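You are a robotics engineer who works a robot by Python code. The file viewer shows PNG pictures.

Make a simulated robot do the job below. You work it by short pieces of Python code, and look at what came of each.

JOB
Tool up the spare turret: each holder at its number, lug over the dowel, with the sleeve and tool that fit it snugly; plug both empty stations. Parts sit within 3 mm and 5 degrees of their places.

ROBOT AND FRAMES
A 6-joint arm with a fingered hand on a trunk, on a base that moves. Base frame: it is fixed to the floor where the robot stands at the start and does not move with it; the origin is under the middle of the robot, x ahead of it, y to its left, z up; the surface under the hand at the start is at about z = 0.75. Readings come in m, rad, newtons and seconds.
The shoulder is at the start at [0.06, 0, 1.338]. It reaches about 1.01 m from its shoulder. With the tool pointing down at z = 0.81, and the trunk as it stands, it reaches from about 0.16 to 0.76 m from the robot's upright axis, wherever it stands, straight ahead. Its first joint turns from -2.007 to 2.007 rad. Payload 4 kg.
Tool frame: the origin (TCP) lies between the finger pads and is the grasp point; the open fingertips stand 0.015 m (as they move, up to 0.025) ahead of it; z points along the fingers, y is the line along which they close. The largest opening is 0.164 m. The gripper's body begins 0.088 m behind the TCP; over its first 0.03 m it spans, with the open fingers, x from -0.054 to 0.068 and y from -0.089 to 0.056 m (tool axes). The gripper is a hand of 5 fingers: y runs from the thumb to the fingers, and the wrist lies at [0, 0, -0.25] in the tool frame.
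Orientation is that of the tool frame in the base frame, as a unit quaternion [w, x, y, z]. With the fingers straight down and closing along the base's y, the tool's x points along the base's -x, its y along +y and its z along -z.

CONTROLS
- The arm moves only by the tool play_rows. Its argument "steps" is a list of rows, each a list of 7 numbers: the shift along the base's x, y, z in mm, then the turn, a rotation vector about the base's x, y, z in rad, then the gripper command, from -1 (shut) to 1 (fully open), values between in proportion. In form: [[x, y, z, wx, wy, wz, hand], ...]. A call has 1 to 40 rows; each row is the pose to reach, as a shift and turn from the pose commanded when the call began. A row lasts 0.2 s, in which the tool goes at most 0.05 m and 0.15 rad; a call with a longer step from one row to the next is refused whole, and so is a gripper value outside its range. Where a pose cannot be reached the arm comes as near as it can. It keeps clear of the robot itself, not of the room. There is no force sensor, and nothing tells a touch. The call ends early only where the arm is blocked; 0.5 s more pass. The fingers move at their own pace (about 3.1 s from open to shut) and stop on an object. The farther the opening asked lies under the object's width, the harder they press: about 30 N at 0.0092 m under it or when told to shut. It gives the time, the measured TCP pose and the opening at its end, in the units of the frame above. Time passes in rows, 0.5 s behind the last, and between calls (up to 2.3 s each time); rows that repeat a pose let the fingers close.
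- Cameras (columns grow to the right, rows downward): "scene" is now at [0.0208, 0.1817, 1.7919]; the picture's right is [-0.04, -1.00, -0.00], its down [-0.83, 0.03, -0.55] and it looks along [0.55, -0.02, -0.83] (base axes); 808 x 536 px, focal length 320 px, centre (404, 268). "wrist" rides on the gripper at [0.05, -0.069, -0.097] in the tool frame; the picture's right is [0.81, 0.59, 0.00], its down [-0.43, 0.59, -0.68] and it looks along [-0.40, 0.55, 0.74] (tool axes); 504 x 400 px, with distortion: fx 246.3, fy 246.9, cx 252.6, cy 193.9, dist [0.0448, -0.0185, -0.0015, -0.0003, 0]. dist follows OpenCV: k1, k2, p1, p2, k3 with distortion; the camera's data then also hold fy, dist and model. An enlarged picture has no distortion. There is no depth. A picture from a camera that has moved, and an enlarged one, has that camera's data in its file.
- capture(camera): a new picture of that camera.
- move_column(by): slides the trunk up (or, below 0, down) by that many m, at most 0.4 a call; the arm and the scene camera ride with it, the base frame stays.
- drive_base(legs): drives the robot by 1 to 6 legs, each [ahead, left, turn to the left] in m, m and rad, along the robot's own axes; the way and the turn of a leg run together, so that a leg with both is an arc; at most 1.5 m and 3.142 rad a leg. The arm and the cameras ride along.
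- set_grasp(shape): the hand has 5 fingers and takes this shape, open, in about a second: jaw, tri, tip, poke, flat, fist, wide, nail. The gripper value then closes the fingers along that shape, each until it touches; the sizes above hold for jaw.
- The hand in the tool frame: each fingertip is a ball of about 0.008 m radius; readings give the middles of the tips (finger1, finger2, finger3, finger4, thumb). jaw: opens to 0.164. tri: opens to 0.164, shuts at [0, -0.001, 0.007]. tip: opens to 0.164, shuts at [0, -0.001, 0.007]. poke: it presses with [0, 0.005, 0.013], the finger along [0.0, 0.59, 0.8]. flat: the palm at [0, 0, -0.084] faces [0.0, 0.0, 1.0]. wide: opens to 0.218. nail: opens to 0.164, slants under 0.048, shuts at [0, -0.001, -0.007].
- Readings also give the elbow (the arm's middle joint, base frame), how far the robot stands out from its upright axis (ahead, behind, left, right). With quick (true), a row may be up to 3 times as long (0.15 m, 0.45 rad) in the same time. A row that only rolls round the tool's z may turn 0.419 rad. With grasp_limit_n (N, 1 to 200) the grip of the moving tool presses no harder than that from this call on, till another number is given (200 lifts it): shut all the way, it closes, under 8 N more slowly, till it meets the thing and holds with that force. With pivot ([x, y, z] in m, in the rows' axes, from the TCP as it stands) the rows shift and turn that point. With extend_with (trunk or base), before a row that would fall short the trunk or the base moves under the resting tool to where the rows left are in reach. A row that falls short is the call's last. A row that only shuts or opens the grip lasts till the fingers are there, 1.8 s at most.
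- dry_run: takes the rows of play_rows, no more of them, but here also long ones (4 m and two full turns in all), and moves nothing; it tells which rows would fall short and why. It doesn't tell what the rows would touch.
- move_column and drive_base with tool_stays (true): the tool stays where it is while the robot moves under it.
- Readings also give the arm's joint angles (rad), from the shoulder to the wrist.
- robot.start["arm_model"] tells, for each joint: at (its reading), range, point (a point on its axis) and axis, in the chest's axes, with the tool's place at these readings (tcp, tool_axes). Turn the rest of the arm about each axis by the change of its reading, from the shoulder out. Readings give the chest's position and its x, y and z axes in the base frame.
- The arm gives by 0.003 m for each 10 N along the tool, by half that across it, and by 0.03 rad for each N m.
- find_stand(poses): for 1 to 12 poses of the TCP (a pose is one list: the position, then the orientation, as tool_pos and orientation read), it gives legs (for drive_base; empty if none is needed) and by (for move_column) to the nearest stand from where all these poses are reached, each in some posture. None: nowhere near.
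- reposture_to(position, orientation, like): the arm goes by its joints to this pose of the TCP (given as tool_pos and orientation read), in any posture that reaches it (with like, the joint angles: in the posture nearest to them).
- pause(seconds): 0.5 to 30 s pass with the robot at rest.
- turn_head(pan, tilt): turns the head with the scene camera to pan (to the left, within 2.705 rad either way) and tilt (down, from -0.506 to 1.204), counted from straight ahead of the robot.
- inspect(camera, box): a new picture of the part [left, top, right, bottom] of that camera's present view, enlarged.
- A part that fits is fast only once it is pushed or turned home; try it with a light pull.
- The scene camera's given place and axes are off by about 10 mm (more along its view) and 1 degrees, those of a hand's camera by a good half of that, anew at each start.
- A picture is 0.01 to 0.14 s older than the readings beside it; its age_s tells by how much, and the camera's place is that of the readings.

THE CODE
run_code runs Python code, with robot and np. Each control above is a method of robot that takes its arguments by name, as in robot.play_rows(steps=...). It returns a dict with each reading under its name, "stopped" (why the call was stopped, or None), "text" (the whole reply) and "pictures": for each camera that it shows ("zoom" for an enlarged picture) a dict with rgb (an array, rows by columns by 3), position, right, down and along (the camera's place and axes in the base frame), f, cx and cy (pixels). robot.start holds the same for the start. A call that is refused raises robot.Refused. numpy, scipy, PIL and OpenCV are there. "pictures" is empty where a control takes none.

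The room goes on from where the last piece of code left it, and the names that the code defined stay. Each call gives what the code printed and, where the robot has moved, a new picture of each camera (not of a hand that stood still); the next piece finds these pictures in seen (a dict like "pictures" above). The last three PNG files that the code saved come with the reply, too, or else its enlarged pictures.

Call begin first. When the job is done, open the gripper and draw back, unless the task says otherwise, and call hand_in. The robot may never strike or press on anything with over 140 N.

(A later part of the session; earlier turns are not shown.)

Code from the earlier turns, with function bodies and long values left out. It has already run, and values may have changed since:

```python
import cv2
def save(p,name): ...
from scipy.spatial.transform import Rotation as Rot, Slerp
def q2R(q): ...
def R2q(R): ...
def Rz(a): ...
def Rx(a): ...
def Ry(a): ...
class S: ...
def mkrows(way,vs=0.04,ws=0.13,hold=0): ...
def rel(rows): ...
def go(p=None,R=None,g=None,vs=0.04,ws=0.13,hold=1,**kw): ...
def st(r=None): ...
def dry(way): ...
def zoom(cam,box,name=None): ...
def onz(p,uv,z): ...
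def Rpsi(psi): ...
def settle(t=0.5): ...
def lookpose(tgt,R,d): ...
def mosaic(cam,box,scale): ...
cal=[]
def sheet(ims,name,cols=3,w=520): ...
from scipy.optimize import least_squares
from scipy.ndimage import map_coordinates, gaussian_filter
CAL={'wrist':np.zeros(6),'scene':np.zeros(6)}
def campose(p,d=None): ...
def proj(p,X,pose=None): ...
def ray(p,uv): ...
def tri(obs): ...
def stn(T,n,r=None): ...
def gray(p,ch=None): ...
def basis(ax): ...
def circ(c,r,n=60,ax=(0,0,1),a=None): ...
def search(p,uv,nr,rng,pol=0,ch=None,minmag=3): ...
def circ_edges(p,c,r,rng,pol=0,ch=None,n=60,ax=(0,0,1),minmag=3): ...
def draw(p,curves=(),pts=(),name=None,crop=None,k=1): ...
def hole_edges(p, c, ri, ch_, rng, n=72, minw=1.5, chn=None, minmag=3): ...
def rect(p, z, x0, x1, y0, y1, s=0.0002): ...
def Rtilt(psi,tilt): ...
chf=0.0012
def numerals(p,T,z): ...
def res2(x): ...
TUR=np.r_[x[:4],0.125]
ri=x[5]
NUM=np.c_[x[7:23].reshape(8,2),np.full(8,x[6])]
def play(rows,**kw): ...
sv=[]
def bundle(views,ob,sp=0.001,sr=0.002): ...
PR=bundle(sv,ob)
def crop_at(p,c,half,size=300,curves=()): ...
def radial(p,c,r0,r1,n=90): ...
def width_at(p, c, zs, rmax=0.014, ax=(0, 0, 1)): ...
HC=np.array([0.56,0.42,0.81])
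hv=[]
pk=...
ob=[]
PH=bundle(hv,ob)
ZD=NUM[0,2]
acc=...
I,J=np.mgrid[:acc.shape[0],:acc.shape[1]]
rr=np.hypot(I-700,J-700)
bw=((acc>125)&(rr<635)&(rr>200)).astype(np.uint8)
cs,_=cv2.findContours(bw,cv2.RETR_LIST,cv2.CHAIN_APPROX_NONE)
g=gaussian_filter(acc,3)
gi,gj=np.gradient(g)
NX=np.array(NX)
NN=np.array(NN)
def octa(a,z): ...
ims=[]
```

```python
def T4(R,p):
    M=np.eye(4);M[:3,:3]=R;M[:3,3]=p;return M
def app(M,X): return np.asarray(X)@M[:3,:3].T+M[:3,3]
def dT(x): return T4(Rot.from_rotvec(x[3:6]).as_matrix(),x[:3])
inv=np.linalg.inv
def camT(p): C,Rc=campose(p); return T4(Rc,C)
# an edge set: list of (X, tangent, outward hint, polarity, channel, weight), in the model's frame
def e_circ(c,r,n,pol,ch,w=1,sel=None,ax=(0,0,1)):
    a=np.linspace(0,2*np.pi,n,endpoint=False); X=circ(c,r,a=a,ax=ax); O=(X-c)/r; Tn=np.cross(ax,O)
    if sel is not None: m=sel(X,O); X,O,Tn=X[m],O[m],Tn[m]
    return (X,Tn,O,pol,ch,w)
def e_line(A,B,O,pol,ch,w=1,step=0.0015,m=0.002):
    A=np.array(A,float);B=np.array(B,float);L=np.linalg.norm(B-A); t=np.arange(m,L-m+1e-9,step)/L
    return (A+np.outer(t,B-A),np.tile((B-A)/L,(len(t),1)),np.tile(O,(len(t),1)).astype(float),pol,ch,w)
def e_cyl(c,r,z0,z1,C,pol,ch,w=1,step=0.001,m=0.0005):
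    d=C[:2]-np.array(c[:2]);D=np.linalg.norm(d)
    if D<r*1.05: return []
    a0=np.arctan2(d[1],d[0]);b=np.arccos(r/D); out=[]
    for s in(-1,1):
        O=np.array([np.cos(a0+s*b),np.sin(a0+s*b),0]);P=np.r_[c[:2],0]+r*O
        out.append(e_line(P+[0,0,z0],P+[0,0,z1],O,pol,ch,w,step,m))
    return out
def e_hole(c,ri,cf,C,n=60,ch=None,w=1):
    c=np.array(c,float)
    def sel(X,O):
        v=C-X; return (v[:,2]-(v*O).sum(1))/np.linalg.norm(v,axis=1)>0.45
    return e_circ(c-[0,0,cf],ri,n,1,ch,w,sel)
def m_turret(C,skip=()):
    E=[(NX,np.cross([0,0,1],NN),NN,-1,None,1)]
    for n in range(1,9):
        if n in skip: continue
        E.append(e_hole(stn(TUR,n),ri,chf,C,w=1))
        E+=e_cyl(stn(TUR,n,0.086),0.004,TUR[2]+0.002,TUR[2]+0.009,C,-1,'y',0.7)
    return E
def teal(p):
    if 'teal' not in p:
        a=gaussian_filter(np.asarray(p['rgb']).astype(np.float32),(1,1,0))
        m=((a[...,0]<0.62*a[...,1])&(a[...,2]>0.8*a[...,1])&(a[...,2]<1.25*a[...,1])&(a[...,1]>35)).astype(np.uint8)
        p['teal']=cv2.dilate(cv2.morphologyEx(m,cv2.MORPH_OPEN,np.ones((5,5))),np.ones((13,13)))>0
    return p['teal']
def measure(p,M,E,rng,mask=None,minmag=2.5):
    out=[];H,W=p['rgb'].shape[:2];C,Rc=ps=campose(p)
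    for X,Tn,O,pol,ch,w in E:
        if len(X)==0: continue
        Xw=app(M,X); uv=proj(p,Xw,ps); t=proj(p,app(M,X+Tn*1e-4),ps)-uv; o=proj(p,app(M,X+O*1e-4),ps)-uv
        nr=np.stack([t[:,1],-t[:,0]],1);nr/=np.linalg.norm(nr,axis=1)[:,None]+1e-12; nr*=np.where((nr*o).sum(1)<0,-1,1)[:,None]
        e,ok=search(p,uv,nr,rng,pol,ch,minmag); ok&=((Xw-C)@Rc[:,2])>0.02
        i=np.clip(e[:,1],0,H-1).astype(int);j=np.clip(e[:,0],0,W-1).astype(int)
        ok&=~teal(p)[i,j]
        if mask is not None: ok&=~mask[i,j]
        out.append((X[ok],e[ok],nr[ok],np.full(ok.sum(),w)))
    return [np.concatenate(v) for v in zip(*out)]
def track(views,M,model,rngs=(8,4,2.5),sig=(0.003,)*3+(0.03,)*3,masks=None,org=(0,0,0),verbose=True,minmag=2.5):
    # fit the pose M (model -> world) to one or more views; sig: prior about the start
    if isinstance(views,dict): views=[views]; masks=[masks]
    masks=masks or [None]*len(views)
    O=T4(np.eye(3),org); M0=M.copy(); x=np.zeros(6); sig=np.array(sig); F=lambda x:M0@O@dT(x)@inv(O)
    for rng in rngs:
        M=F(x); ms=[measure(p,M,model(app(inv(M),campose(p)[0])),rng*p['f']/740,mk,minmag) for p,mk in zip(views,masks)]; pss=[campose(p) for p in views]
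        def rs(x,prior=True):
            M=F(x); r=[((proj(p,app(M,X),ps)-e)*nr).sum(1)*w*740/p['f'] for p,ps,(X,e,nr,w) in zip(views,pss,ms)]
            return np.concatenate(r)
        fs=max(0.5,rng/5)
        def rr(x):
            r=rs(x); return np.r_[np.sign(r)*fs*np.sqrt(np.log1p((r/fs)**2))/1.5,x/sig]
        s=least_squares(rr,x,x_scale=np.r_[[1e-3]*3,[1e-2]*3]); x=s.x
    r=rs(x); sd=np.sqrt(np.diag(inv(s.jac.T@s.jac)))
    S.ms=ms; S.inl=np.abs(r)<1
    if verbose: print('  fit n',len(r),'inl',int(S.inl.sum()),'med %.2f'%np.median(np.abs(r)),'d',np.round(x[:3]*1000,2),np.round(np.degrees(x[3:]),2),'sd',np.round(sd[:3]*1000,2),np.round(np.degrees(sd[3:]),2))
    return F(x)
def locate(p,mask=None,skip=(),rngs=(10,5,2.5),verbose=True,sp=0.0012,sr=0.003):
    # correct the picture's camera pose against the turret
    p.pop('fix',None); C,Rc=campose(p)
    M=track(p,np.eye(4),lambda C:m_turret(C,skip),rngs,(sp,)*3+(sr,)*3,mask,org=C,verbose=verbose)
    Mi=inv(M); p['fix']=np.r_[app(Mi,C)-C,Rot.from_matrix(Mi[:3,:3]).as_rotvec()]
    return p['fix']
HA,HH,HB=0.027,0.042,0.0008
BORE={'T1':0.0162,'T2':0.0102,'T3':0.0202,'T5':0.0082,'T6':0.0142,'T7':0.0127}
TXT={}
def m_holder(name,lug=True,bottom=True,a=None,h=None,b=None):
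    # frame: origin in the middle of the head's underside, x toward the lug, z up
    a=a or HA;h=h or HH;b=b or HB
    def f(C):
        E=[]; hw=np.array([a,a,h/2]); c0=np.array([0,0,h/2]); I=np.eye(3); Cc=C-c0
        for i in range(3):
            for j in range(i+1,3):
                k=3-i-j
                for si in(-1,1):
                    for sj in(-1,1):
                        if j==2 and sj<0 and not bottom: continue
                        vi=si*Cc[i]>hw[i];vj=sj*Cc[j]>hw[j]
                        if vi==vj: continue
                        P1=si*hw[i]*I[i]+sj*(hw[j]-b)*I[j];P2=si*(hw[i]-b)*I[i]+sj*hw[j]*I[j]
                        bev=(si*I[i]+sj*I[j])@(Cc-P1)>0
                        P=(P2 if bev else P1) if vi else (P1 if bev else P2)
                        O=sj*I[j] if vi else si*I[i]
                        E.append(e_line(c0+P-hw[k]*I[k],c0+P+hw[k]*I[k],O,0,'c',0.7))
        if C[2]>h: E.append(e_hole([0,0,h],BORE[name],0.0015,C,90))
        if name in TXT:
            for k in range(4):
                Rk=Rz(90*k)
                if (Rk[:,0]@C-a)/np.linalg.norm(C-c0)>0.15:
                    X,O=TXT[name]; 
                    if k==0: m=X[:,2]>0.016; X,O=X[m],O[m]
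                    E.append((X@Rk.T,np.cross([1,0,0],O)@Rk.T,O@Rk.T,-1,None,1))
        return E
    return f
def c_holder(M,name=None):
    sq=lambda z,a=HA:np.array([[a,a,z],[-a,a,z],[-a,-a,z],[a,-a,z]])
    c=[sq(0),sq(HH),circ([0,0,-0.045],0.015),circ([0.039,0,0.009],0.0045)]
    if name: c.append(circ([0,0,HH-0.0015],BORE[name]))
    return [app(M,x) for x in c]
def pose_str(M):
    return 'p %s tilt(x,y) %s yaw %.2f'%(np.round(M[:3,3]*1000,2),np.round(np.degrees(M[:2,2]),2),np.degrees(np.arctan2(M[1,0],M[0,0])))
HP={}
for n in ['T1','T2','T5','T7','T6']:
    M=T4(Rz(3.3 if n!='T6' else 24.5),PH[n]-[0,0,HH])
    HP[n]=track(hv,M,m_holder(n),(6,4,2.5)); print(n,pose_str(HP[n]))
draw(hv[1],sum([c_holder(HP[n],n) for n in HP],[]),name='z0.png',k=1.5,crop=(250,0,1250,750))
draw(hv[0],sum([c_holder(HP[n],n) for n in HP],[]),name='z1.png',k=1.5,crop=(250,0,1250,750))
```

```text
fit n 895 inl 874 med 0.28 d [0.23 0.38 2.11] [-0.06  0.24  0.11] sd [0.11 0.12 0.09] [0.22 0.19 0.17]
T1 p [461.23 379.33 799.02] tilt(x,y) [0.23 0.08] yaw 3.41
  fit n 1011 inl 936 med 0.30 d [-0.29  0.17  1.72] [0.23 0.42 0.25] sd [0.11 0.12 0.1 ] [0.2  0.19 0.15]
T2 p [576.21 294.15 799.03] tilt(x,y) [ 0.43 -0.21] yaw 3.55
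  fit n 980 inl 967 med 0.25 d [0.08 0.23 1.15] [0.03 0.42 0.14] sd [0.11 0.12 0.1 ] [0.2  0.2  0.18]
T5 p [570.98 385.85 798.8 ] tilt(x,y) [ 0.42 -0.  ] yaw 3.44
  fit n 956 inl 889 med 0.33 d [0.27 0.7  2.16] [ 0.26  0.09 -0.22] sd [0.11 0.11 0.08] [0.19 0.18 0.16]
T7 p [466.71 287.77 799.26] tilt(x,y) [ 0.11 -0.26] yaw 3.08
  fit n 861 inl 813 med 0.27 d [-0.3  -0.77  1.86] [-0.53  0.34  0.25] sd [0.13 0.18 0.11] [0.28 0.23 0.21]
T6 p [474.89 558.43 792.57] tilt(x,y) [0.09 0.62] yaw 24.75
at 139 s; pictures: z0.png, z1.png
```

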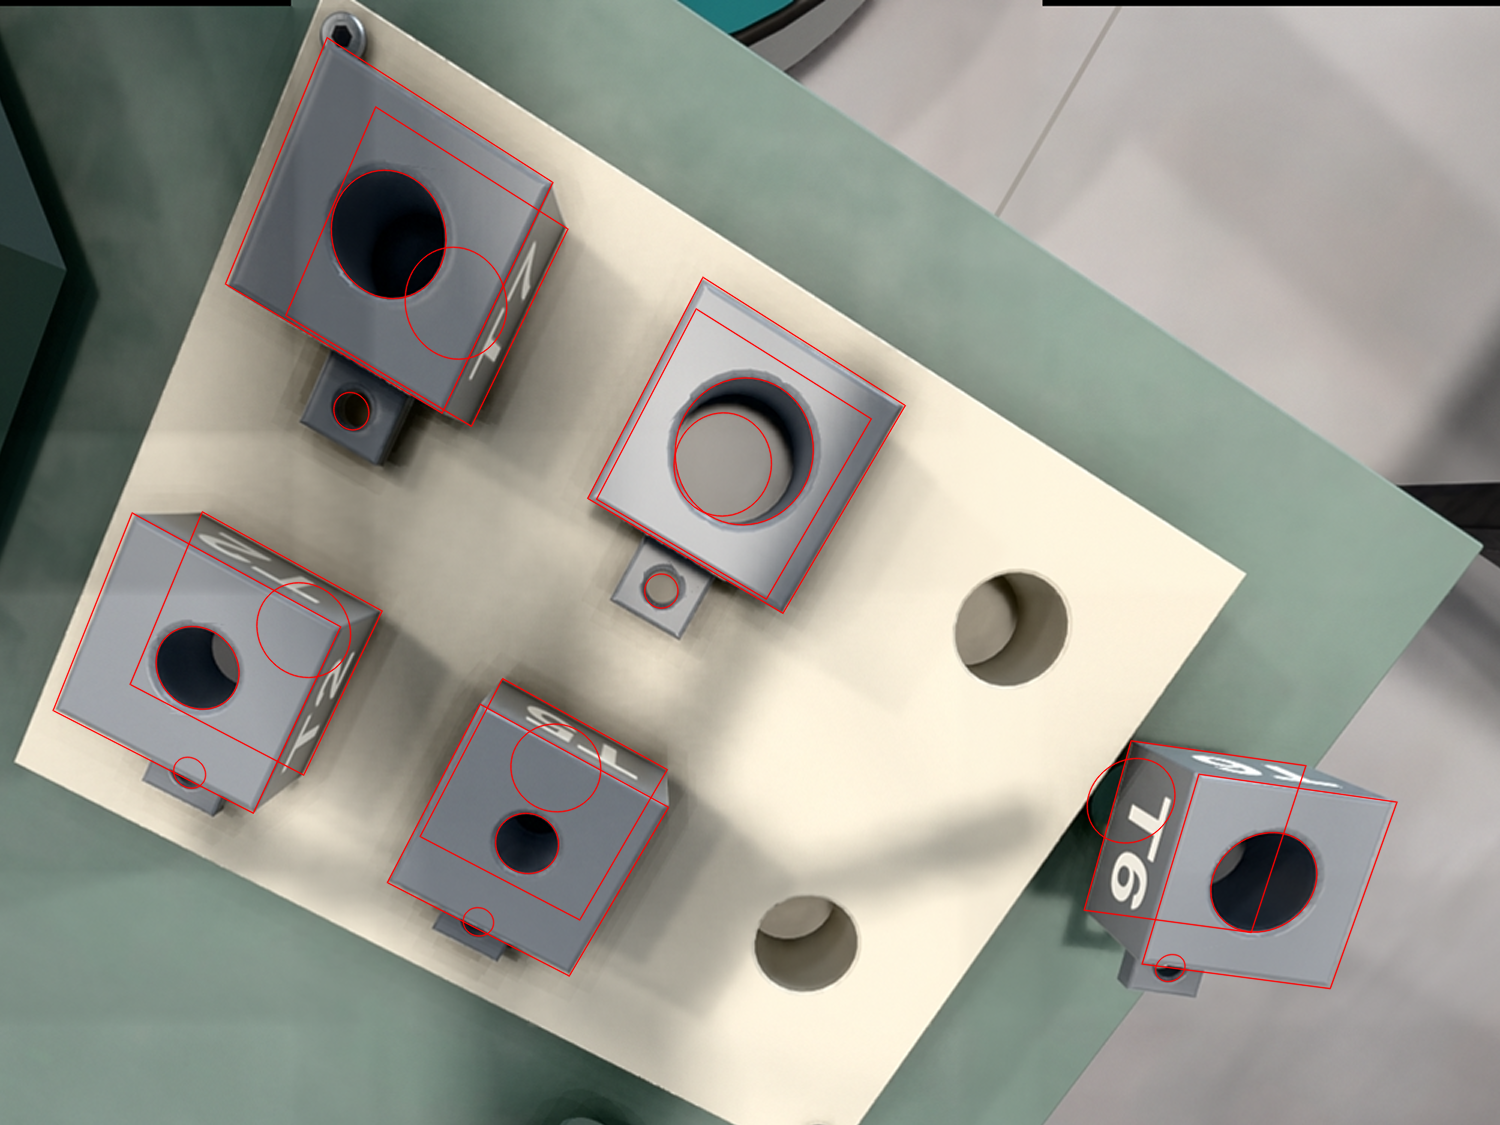

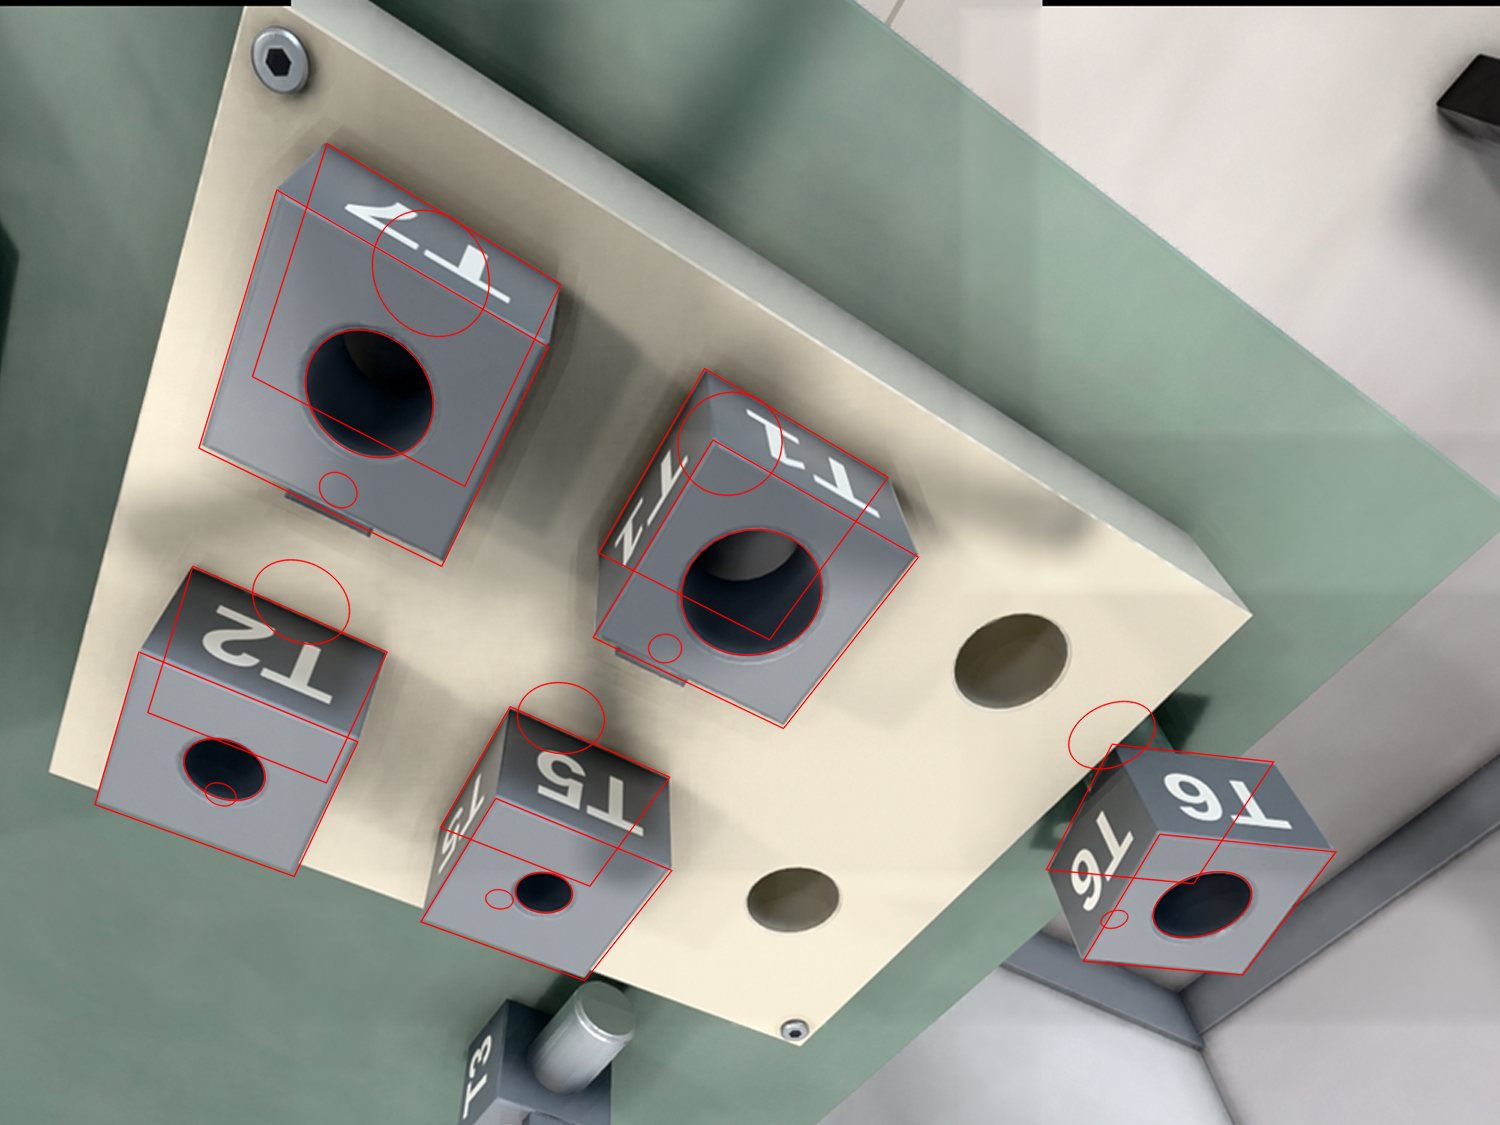

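```python
def learn_text(name,views,M):
    best=[]
    for p in views:
        C=app(inv(M),campose(p)[0])
        for k in range(1,4):
            d=np.linalg.norm(C-[0,0,0.02]); sc=(Rz(90*k)[:,0]@C-HA)/d/d*p['f']; best.append((sc,k,p))
    sc,k,p=max(best,key=lambda t:t[0])
    ys=np.arange(-0.024,0.024,0.0001);zs=np.arange(0.040,0.003,-0.0001); Z,Y=np.meshgrid(zs,ys,indexing='ij')
    X=np.stack([np.full(Y.size,HA),Y.ravel(),Z.ravel()],1)
    uv=proj(p,app(M,X@Rz(90*k).T)); im=map_coordinates(gray(p),[uv[:,1],uv[:,0]],order=1).reshape(Y.shape)
    bg=cv2.morphologyEx(im,cv2.MORPH_OPEN,np.ones((71,71))); d=im-bg
    bw=(d>np.percentile(d,93)*0.5).astype(np.uint8)
    cs,_=cv2.findContours(bw,cv2.RETR_LIST,cv2.CHAIN_APPROX_NONE); gi,gj=np.gradient(gaussian_filter(d,3)); P=[];O=[]
    for c in cs:
        if len(c)<120: continue
        for j,i in c[::10,0]:
            n=np.array([0,-gj[i,j],gi[i,j]]);n/=np.linalg.norm(n); P.append(np.array([HA,ys[j],zs[i]])+n*5e-5);O.append(n)
    TXT[name]=(np.array(P),np.array(O)); return np.dstack([im,im,np.maximum(im,bw*255)]).astype(np.uint8)
sheet([learn_text(n,hv,HP[n]) for n in HP],'z0.png',5,380)
for n in HP:
    HP[n]=track(hv,HP[n],m_holder(n),(3,2.5)); print(n,pose_str(HP[n]))
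# tool pose from a picture
p=hv[-1]; MOUNT=[]
for p in cal+sv+hv:
    MOUNT.append(inv(T4(q2R(p['read']['orientation']),p['read']['tool_pos']))@T4(*campose({k:v for k,v in p.items() if k!='fix'},np.zeros(6))[::-1]))
MT=T4(Rot.from_matrix([m[:3,:3] for m in MOUNT]).mean().as_matrix(),np.mean([m[:3,3] for m in MOUNT],0)); print(MT,np.std([m[:3,3] for m in MOUNT],0))
TCAM=MT@dT(CAL['wrist'])
def toolT(p): return camT(p)@inv(TCAM)
def gap2g(w): return w/0.082-1
go([0.55,0.1,0.98],Rpsi(-60))
robot.set_grasp(shape='jaw'); S.g=1
go([0.47,0.04,0.90],Rpsi(-86.6),gap2g(0.07)); settle(1)
robot.turn_head(pan=-0.1,tilt=1.1)
for d in [(0,0,0),(0.5,0,0),(0.5,0,0),(0,0.5,0),(0,0.5,0),(-1,-1,0),(0,0,-10),(0,0,-10),(0,0,-10),(0,0,30)]:
    go(S.p+np.array(d)/1000); settle(0.5); m=mosaic('wrist',[130,10,380,210],2); T0=toolT(m); locate(m,verbose=False); T1=toolT(m)
    print(d,'read',np.round((T0[:3,3]-S.p)*1000,2),np.round(np.degrees(Rot.from_matrix(T0[:3,:3]@S.R.T).as_rotvec()),2),'seen',np.round((T1[:3,3]-S.p)*1000,2),np.round(np.degrees(Rot.from_matrix(T1[:3,:3]@S.R.T).as_rotvec()),2),S.inl.sum())
print(S.last['fingertips'])
```

```text
fit n 1754 inl 1448 med 0.45 d [ 0.07 -0.03 -0.23] [-0.15 -0.2  -0.01] sd [0.09 0.09 0.07] [0.16 0.16 0.1 ]
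T1 p [461.3  379.3  798.79] tilt(x,y) [0.03 0.21] yaw 3.40
  fit n 1937 inl 1786 med 0.27 d [0.03 0.08 0.28] [-0.07 -0.17  0.02] sd [0.08 0.08 0.06] [0.14 0.15 0.08]
T2 p [576.24 294.23 799.31] tilt(x,y) [ 0.26 -0.14] yaw 3.57
  fit n 1984 inl 1788 med 0.33 d [ 0.16  0.03 -0.18] [-0.03 -0.49 -0.04] sd [0.09 0.1  0.07] [0.16 0.15 0.11]
T5 p [571.13 385.89 798.62] tilt(x,y) [-0.07 -0.  ] yaw 3.40
  fit n 1763 inl 1480 med 0.39 d [-0.05 -0.06  0.01] [-0.2  -0.03  0.09] sd [0.08 0.08 0.06] [0.13 0.15 0.08]
T7 p [466.66 287.7  799.27] tilt(x,y) [ 0.07 -0.06] yaw 3.17
  fit n 1683 inl 1574 med 0.35 d [ 0.04  0.12 -0.07] [ 0.21 -0.07 -0.25] sd [0.1  0.11 0.08] [0.17 0.17 0.12]
T6 p [474.88 558.56 792.5 ] tilt(x,y) [0.12 0.4 ] yaw 24.50
[[ 0.8091 -0.4329 -0.3974  0.0507]
 [ 0.5876  0.5954  0.5479 -0.0689]
 [-0.0006 -0.6768  0.7362 -0.0958]
 [ 0.      0.      0.      1.    ]] [0.0007 0.001  0.0008]
(0, 0, 0) read [ 0.22 -2.53  1.97] [-0.2   0.05 -0.32] seen [ 0.69 -1.35  0.25] [-0.12  0.09 -0.28] 126
(0.5, 0, 0) read [-0.48 -1.13 -1.68] [-0.07  0.17 -0.33] seen [ 0.25 -0.5  -0.02] [-0.05  0.   -0.27] 120
(0.5, 0, 0) read [ 1.57 -1.25  0.21] [-0.19  0.17 -0.27] seen [ 0.63 -0.46  0.41] [-0.1   0.11 -0.31] 127
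(0, 0.5, 0) read [ 1.01 -0.69  1.09] [-0.09  0.2  -0.27] seen [ 0.51 -0.02  0.83] [-0.05  0.18 -0.27] 122
(0, 0.5, 0) read [ 1.01 -1.19  1.09] [-0.09  0.2  -0.27] seen [ 0.52 -0.51  0.81] [-0.05  0.18 -0.27] 122
(-1, -1, 0) read [0.56 0.62 0.84] [-0.22  0.08 -0.33] seen [0.34 0.85 0.67] [-0.18  0.06 -0.32] 115
(0, 0, -10) read [-0.51  0.46  1.05] [-0.11  0.08 -0.3 ] seen [-0.13  0.77  0.94] [-0.08  0.05 -0.34] 96
(0, 0, -10) read [-0.06  0.76  1.49] [-0.06  0.02 -0.11] seen [-0.57  0.62  1.43] [-0.07  0.04 -0.19] 73
(0, 0, -10) read [-1.22  0.51  0.61] [-0.17  0.07 -0.33] seen [-0.62  0.84  0.99] [-0.17  0.05 -0.3 ] 50
(0, 0, 30) read [-1.38 -0.54 -0.4 ] [-0.19  0.1  -0.35] seen [-1.37  0.01 -0.34] [-0.14  0.06 -0.35] 115
[[0.0413, -0.0132, 0.0067], [0.0252, 0.0339, 0.0064], [-0.0258, 0.0353, 0.0051], [-0.0412, -0.0126, 0.0059], [0.0008, -0.0422, 0.0072]]
at 158 s; pictures: scene, wrist, z0.png
```

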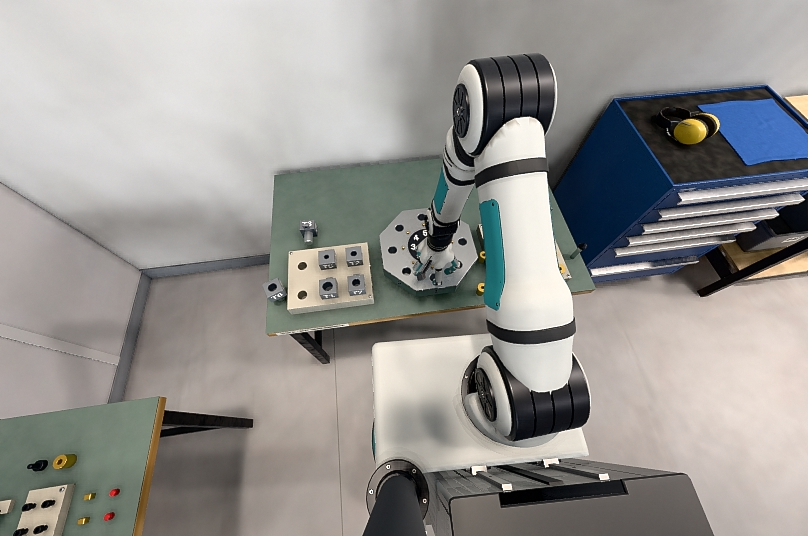

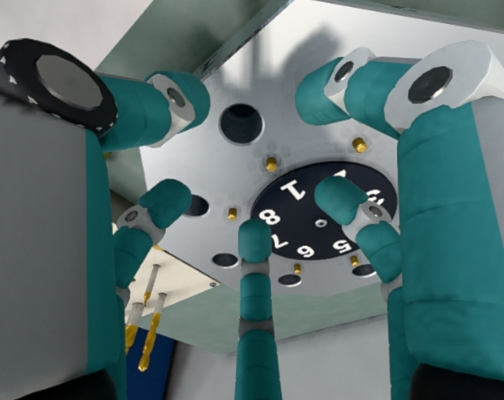

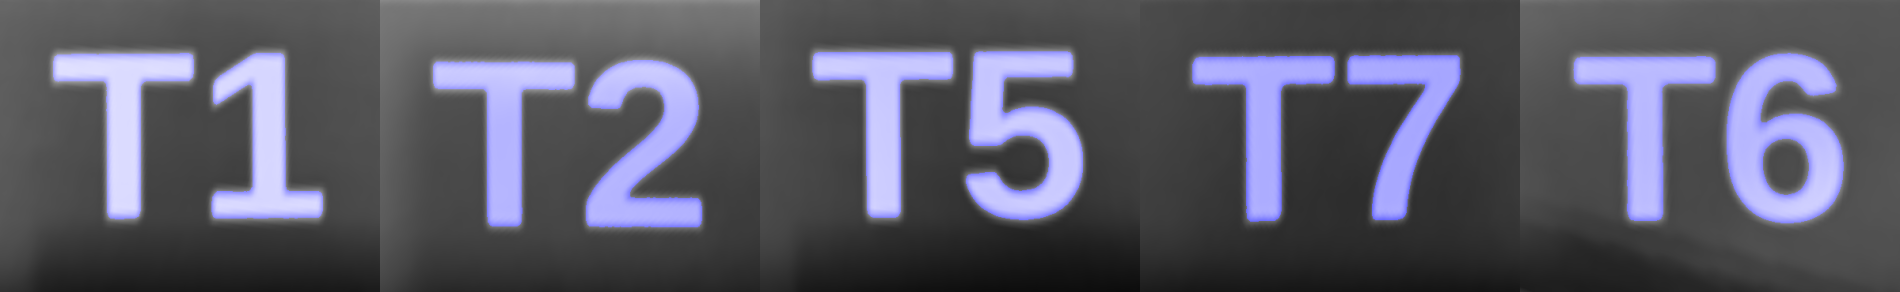

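```python
def cmdT(): return T4(S.R,S.p)
def snap(box=(130,10,380,210),scale=3,wait=0.5):
    if wait: settle(wait)
    m=mosaic('wrist',box,scale); m['cmd']=cmdT(); return m
def boxof(X,margin=8,T=None):
    # box in the plain wrist picture round the world points X
    Tc=(cmdT() if T is None else T)@TCAM; Y=app(inv(Tc),X); uv=np.c_[252.6+250*Y[:,0]/Y[:,2],193.9+250*Y[:,1]/Y[:,2]]
    return (max(0,uv[:,0].min()-margin),max(0,uv[:,1].min()-margin),min(504,uv[:,0].max()+margin),min(400,uv[:,1].max()+margin))
def hpts(M): return np.concatenate(c_holder(M)[:2])
def graspT(M,k,zg=0.033,dy=0.0037):
    # tool pose for holder pose M; k: quarter turns of the tool's y from the lug
    R=Rz(90*k)@Rpsi(-90); return M@T4(R,np.array([0,0,zg])+R[:,1]*dy)
def upright(M):
    return T4(Rz(np.degrees(np.arctan2(M[1,0],M[0,0]))),M[:3,3])
def goT(T,g=None,dz=0,**kw): return go(T[:3,3]+[0,0,dz],T[:3,:3],g,**kw)
def servo(Tnow,Twant,gain=1.0,**kw):
    # shift the commanded pose by the seen error
    dp=Twant[:3,3]-Tnow[:3,3]; dr=Rot.from_matrix(Twant[:3,:3]@Tnow[:3,:3].T).as_rotvec()
    return go(S.p+dp*gain,Rot.from_rotvec(dr*gain).as_matrix()@S.R,**kw)
def errT(Tnow,Twant):
    return np.round((Tnow[:3,3]-Twant[:3,3])*1000,2),np.round(np.degrees(Rot.from_matrix(Tnow[:3,:3]@Twant[:3,:3].T).as_rotvec()),2)
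name='T5'; G=graspT(upright(HP[name]),1); print(G)
go(S.p+[0,0,0.03]); goT(G,gap2g(0.076),dz=0.10); goT(G,dz=0.045)
m=snap(boxof(hpts(HP[name]))); st()
M=track(m,HP[name],m_holder(name),(14,6,3),sig=(0.002,)*3+(0.003,0.003,0.01)); print(pose_str(M))
draw(m,c_holder(M,name),S.ms[0][1][S.inl],'z0.png',k=2)
```

```text
[[-0.9982 -0.0593  0.      0.5709]
 [-0.0593  0.9982  0.      0.3896]
 [ 0.      0.     -1.      0.8316]
 [ 0.      0.      0.      1.    ]]
t 163.9 pos [0.5726, 0.3885, 0.8763] err mm [ 1.6864 -1.0879 -0.3151] rot deg [-0.3435 -0.0102 -0.1923] gap 0.0757 q [-0.649, 1.257, 0.0, 1.175, -0.003, 0.71, -0.972]
  fit n 321 inl 229 med 0.39 d [-1.08 -1.12  0.78] [-0.1   0.02  0.21] sd [0.09 0.09 0.19] [0.13 0.13 0.11]
p [570.12 384.71 799.39] tilt(x,y) [-0.06  0.09] yaw 3.61
at 164 s; pictures: scene, wrist, z0.png
```

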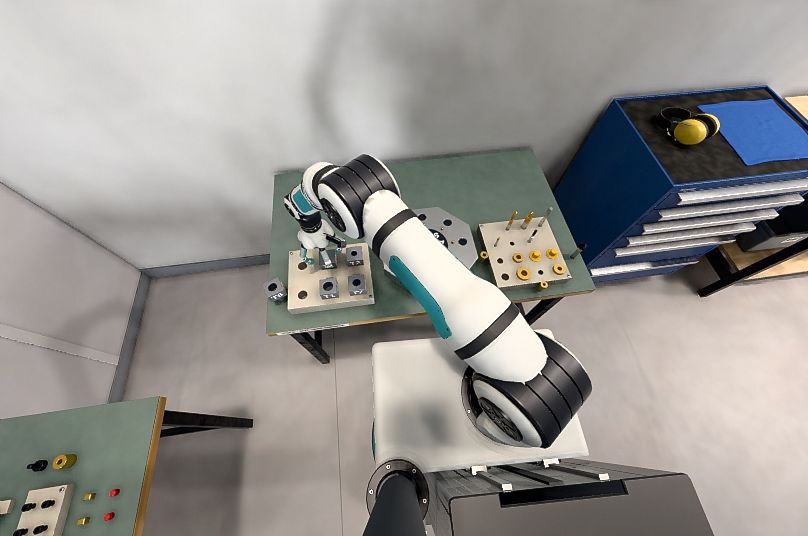

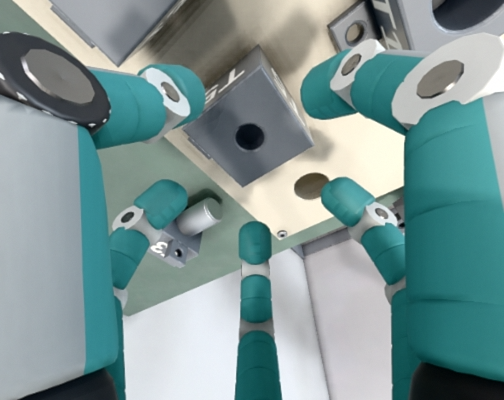

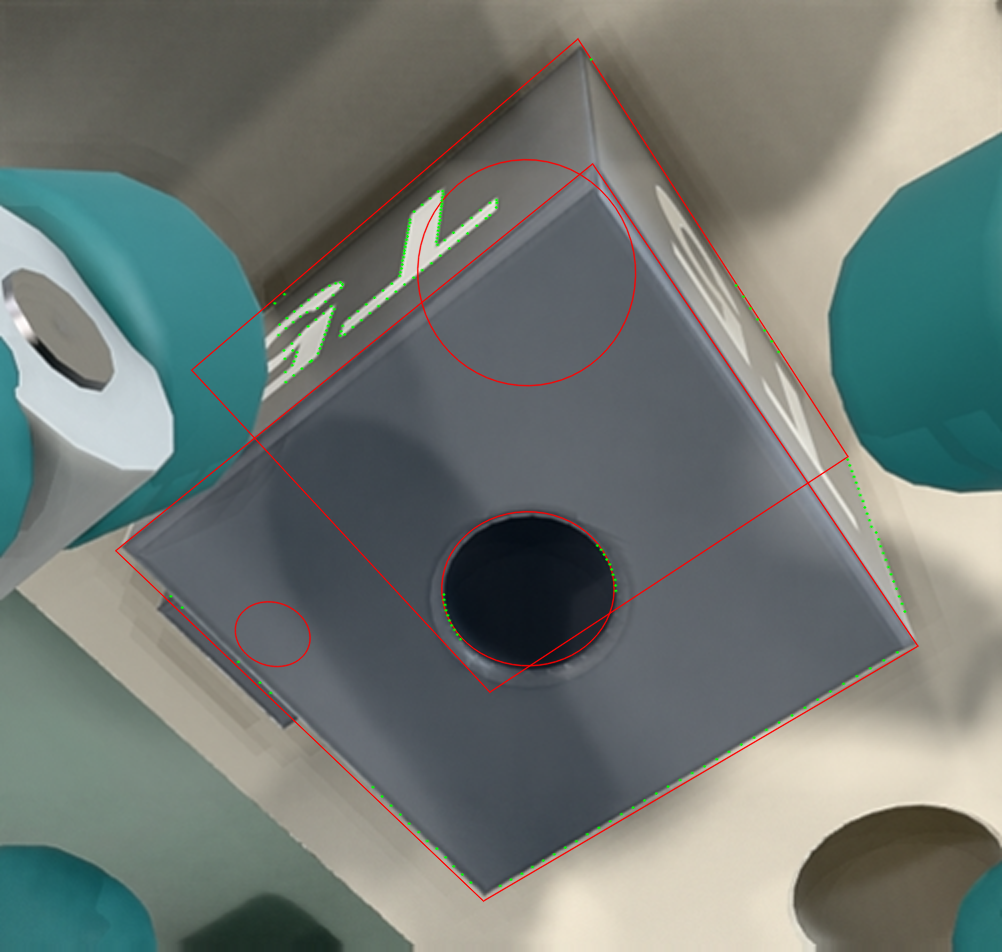

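```python
TX0=dict(TXT); TXT.clear()
for n in HP:
    M=upright(HP[n]); HP[n]=track(hv,M,m_holder(n),(3,2.5),sig=(0.002,)*3+(0.001,0.001,0.01),verbose=False); print(n,pose_str(HP[n]))
M5=track(m,HP['T5'],m_holder('T5'),(10,5,3),sig=(0.002,)*3+(0.002,0.002,0.01)); print(pose_str(M5))
draw(m,c_holder(M5,'T5'),S.ms[0][1][S.inl],'z0.png',k=2)
def fit_text(n,vm):
    X,O=TX0[n]; off=np.zeros(3)
    for rng in (3,2,2):
        ms=[]
        for p,M in vm:
            C=app(inv(M),campose(p)[0])
            for k in range(1,4):
                Rk=Rz(90*k)
                if (Rk[:,0]@C-HA)/np.linalg.norm(C)>0.2:
                    Mk=M@T4(Rk,[0,0,0]); ms.append((p,Mk,measure(p,Mk,[(X+off,np.cross([1,0,0],O),O,-1,None,1)],rng)))
        rs=lambda x:np.concatenate([((proj(p,app(Mk,a[0]+x))-a[1])*a[2]).sum(1) for p,Mk,a in ms])
        s=least_squares(rs,np.zeros(3),x_scale=0.001,loss='cauchy',f_scale=0.5); off=off+s.x
    print(n,off*1000,np.median(np.abs(s.fun)),'T box',(X+off)[X[:,1]<-0.001].min(0)*1000,(X+off)[X[:,1]<-0.001].max(0)*1000)
    return X+off,O
NT={n:fit_text(n,[(p,HP[n]) for p in hv]+([(m,M5)] if n=='T5' else [])) for n in HP}
```

```text
T1 p [461.36 379.37 799.02] tilt(x,y) [0.01 0.01] yaw 3.41
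T2 p [576.43 294.05 799.06] tilt(x,y) [ 0.01 -0.01] yaw 3.52
T5 p [571.19 385.86 798.79] tilt(x,y) [ 0.01 -0.  ] yaw 3.39
T7 p [466.76 287.63 799.25] tilt(x,y) [ 0.   -0.01] yaw 3.07
T6 p [474.93 558.8  792.48] tilt(x,y) [0.   0.01] yaw 24.86
  fit n 227 inl 185 med 0.45 d [-0.74  0.02 -0.52] [0.05 0.04 0.44] sd [0.09 0.11 0.23] [0.1 0.1 0.2]
p [570.45 385.83 798.27] tilt(x,y) [ 0.06 -0.04] yaw 3.83
T1 [0.5166 0.1372 0.5702] 0.24849385713783137 T box [ 27.5166 -17.2128  12.8203] [27.5166 -0.8638 33.9202]
T2 [ 0.0215 -0.0742  0.5237] 0.2589977795714018 T box [ 27.0215 -17.4241  11.8737] [27.0215 -1.2739 32.7737]
T5 [ 0.4642 -0.0599  0.2515] 0.2515629206788845 T box [ 27.4642 -17.5099  12.7015] [27.4642 -1.3601 33.7015]
T7 [0.3873 0.2302 0.6164] 0.2620419343944606 T box [ 27.3873 -17.2198  12.5665] [27.3873 -1.5717 33.5664]
T6 [ 0.4289 -0.2621  0.5386] 0.25114920142091646 T box [ 27.4289 -17.512   12.5886] [27.4289 -1.9628 33.4886]
at 164 s; pictures: z0.png
```

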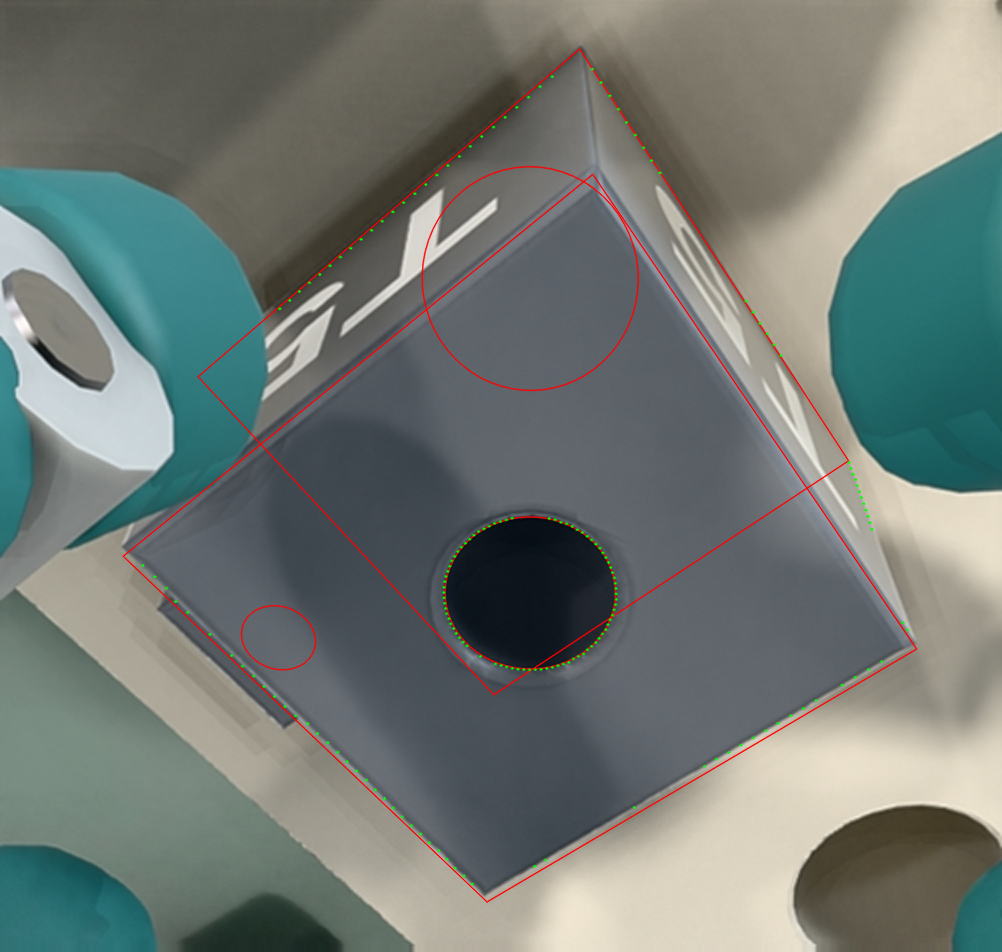

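```python
for n,(X,O) in NT.items():
    t=X[X[:,1]<-0.001]; TXT[n]=(X+[0.0274-X[0,0],-0.0174-t[:,1].min(),0.0336-t[:,2].max()],O)
def cost(views,M,n,**kw):
    f=m_holder(n,**kw); M=track(views,M,f,(3,2.5),sig=(0.002,)*3+(0.002,0.002,0.01),verbose=False)
    r=np.concatenate([((proj(p,app(M,X))-e)*nr).sum(1)[w<0.9] for p,(X,e,nr,w) in zip(views,S.ms)]); return round(float(np.median(np.abs(r))),2)
for a,h,b in [(0.027,0.042,0.0008),(0.027,0.042,0.0012),(0.027,0.042,0.0016),(0.027,0.0415,0.0012),(0.0272,0.042,0.0014),(0.027,0.0425,0.0012)]:
    print(a,h,b,cost([m],M5,'T5',a=a,h=h,b=b),[cost(hv,HP[n],n,a=a,h=h,b=b) for n in ['T1','T7','T2']])
G=graspT(upright(M5),1); servo(toolT(m),T4(G[:3,:3],G[:3,3]+[0,0,0.045]))
go(S.p-[0,0,0.045],vs=0.012)
m=snap(boxof(hpts(M5))); st()
HB=0.0012
M=track(m,M5,m_holder(name),(14,6,3),sig=(0.002,)*3+(0.003,0.003,0.01)); print(pose_str(M)); print(errT(toolT(m),graspT(upright(M),1)))
draw(m,c_holder(M,name),S.ms[0][1][S.inl],'z0.png',k=2)
```

```text
0.027 0.042 0.0008 0.96 [0.48, 0.49, 0.49]
0.027 0.042 0.0012 1.05 [0.26, 0.5, 0.46]
0.027 0.042 0.0016 0.61 [0.51, 0.75, 0.54]
0.027 0.0415 0.0012 0.7 [0.5, 0.53, 0.51]
0.0272 0.042 0.0014 0.85 [0.27, 0.51, 0.5]
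0.027 0.0425 0.0012 1.09 [0.47, 0.51, 0.47]
t 166.2 pos [0.5696, 0.39, 0.8323] err mm [-0.1087 -0.0017  0.639 ] rot deg [-0.0575 -0.1394 -0.2615] gap 0.0757 q [-0.649, 1.358, 0.0, 1.1, 0.005, 0.679, -0.99]
  fit n 352 inl 315 med 0.45 d [1.49 0.05 0.84] [ 0.01  0.07 -0.34] sd [0.09 0.07 0.11] [0.1  0.13 0.08]
p [571.94 385.98 799.11] tilt(x,y) [ 0.13 -0.04] yaw 3.49
(array([ 0.24,  0.19, -0.09]), array([ 0.26, -0.03,  0.22]))
at 166 s; pictures: scene, wrist, z0.png
```

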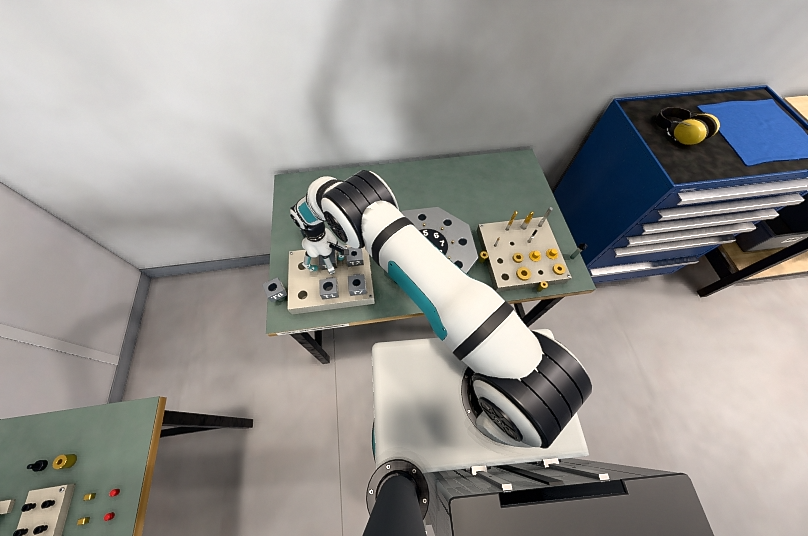

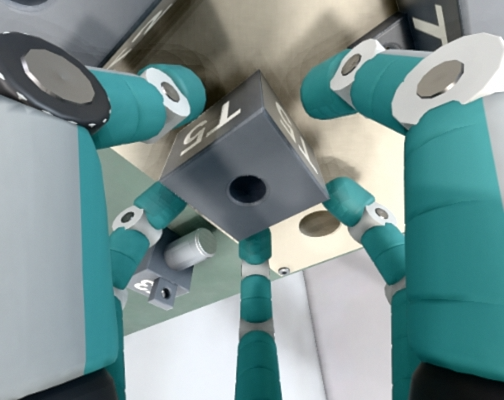

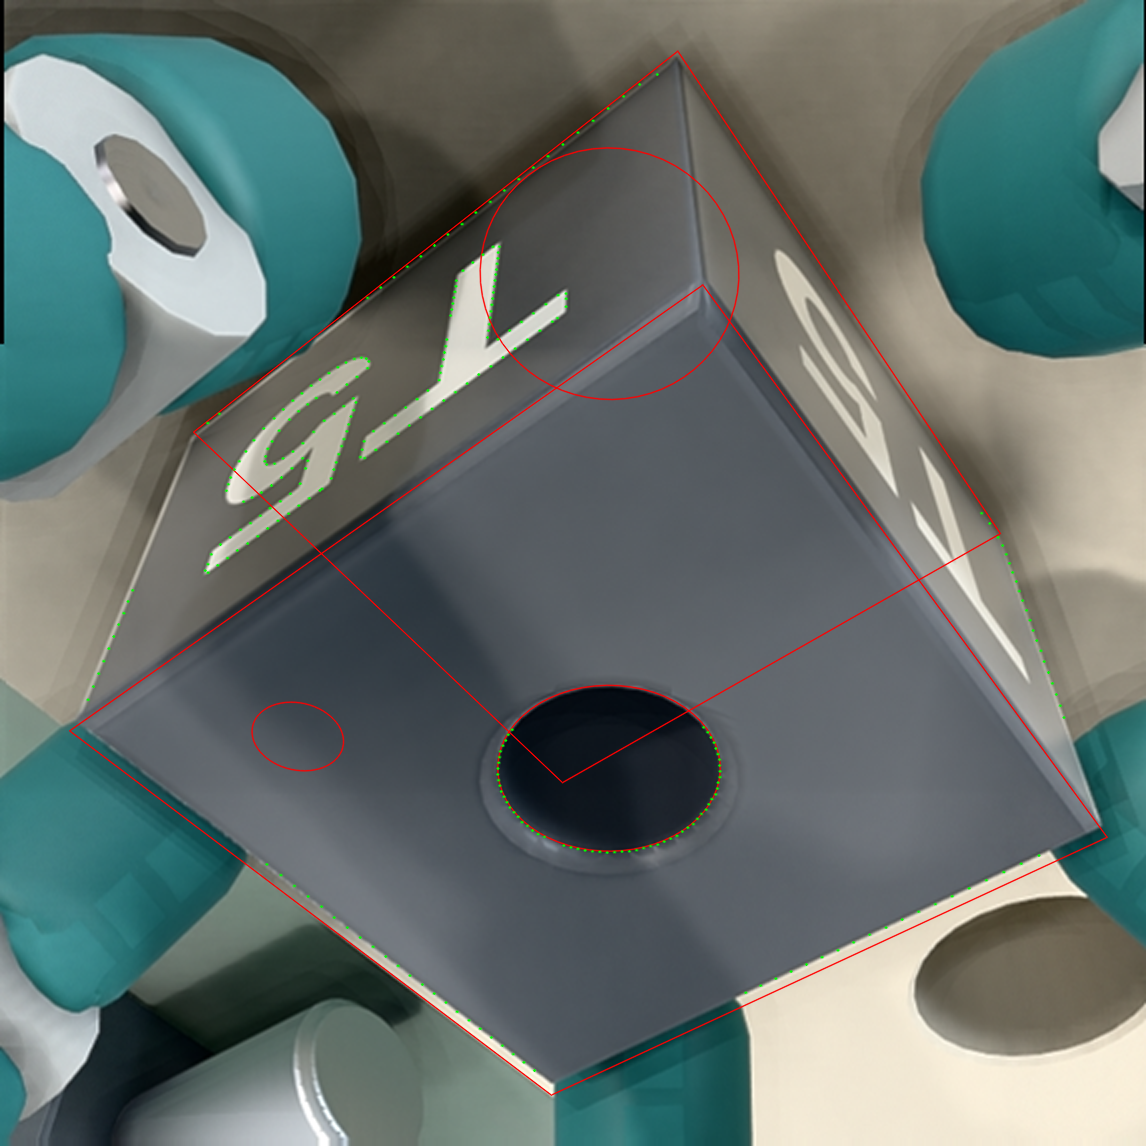

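```python
import inspect as _i
def m_holder(name,bottom=True):
    a,h,b=HA,HH,HB
    def f(C):
        E=[]; hw=np.array([a,a,h/2]); c0=np.array([0,0,h/2]); I=np.eye(3); Cc=C-c0
        for i in range(3):
            for j in range(i+1,3):
                k=3-i-j
                for si in(-1,1):
                    for sj in(-1,1):
                        if j==2 and sj<0 and not bottom: continue
                        vi=si*Cc[i]>hw[i];vj=sj*Cc[j]>hw[j]
                        if vi==vj: continue
                        P1=si*hw[i]*I[i]+sj*(hw[j]-b)*I[j];P2=si*(hw[i]-b)*I[i]+sj*hw[j]*I[j]
                        bev=(si*I[i]+sj*I[j])@(Cc-P1)>0
                        P=(P2 if bev else P1) if vi else (P1 if bev else P2)
                        O=sj*I[j] if vi else si*I[i]
                        E.append(e_line(c0+P-hw[k]*I[k],c0+P+hw[k]*I[k],O,0,'c',0.7,step=0.001))
        if C[2]>h+0.01: E.append(e_hole([0,0,h],BORE[name],0.0015,C,90))
        if name in TXT:
            for k in range(4):
                Rk=Rz(90*k); v=(Rk[:,0]@C-a)/np.linalg.norm(C-c0)
                if v>0.1:
                    X,O=TXT[name]; s=1 if v>0.25 else 2; X,O=X[::s],O[::s]
                    if k==0: m=X[:,2]>0.016; X,O=X[m],O[m]
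                    E.append((X@Rk.T,np.cross([1,0,0],O)@Rk.T,O@Rk.T,-1,None,0.6))
        return E
    return f
FREE=(0.004,)*3+(0.05,)*3
M=track(m,M,m_holder(name),(4,3),sig=FREE,org=(0,0,0.03)); print(pose_str(M))
IH=inv(toolT(m))@M; mpre=m
def inhand(name,IH,rngs=(14,7,3),show='z0.png',m=None):
    if m is None: m=snap(boxof(hpts(cmdT()@IH)))
    T=toolT(m); M=track(m,T@IH,m_holder(name),rngs,sig=FREE,org=(0,0,0.03)); print(' held',pose_str(M))
    if show: draw(m,c_holder(M,name),S.ms[0][1][S.inl],show,k=1.5)
    return inv(T)@M,m
r=go(g=-1,hold=2,grasp_limit_n=30); st(); print(r['fingertips']); print(r['text'])
IH1,m=inhand(name,IH)
```

```text
fit n 514 inl 429 med 0.33 d [ 0.07  0.01 -0.05] [-0.19 -0.15 -0.1 ] sd [0.04 0.04 0.08] [0.13 0.15 0.1 ]
p [572.09 385.9  799.06] tilt(x,y) [-0.02  0.14] yaw 3.39
t 168.2 pos [0.57, 0.3889, 0.8318] err mm [ 0.2913 -1.1017  0.139 ] rot deg [-0.2866 -0.1475 -0.2612] gap 0.0569 q [-0.651, 1.361, 0.0, 1.098, 0.002, 0.681, -0.986]
[[0.0314, -0.0098, 0.0057], [0.0124, 0.0275, 0.0046], [-0.0123, 0.0264, 0.0037], [-0.0321, -0.01, 0.0057], [-0.0001, -0.036, 0.0069]]
t: 168.2
tool_pos: [0.57, 0.3889, 0.8318]
orientation: [0.0, -0.033, 0.999, 0.0]
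finger_gap: 0.0569
shape: jaw
fingertips: [[0.0314, -0.0098, 0.0057], [0.0124, 0.0275, 0.0046], [-0.0123, 0.0264, 0.0037], [-0.0321, -0.01, 0.0057], [-0.0001, -0.036, 0.0069]]
joint angles: [-0.651, 1.361, 0.0, 1.098, 0.002, 0.681, -0.986]
elbow: [0.3423, 0.2127, 1.3758]
joints allow a turn about the tool's z of: [4.014, -1.92]
trunk travel left (down, up): [-0.866, 0.124]
robot x, y, heading: [0.0007, -0.0015, 0.0]
stands out: [0.645, 0.308, 0.458, 0.308]
chest position: [0.0025, 0.0046, 1.3375]
chest axes: [[1.0, 0.0001, -0.002], [-0.0001, 1.0, -0.0028], [0.002, 0.0028, 1.0]]
head pan, tilt: [-0.098, 1.101]
  fit n 253 inl 216 med 0.38 d [ 0.29 -0.58  1.29] [ 0.12  0.26 -0.04] sd [0.06 0.07 0.11] [0.17 0.18 0.15]
 held p [570.54 385.97 800.04] tilt(x,y) [0.3  0.25] yaw 3.42
at 169 s; pictures: scene, wrist, z0.png
```

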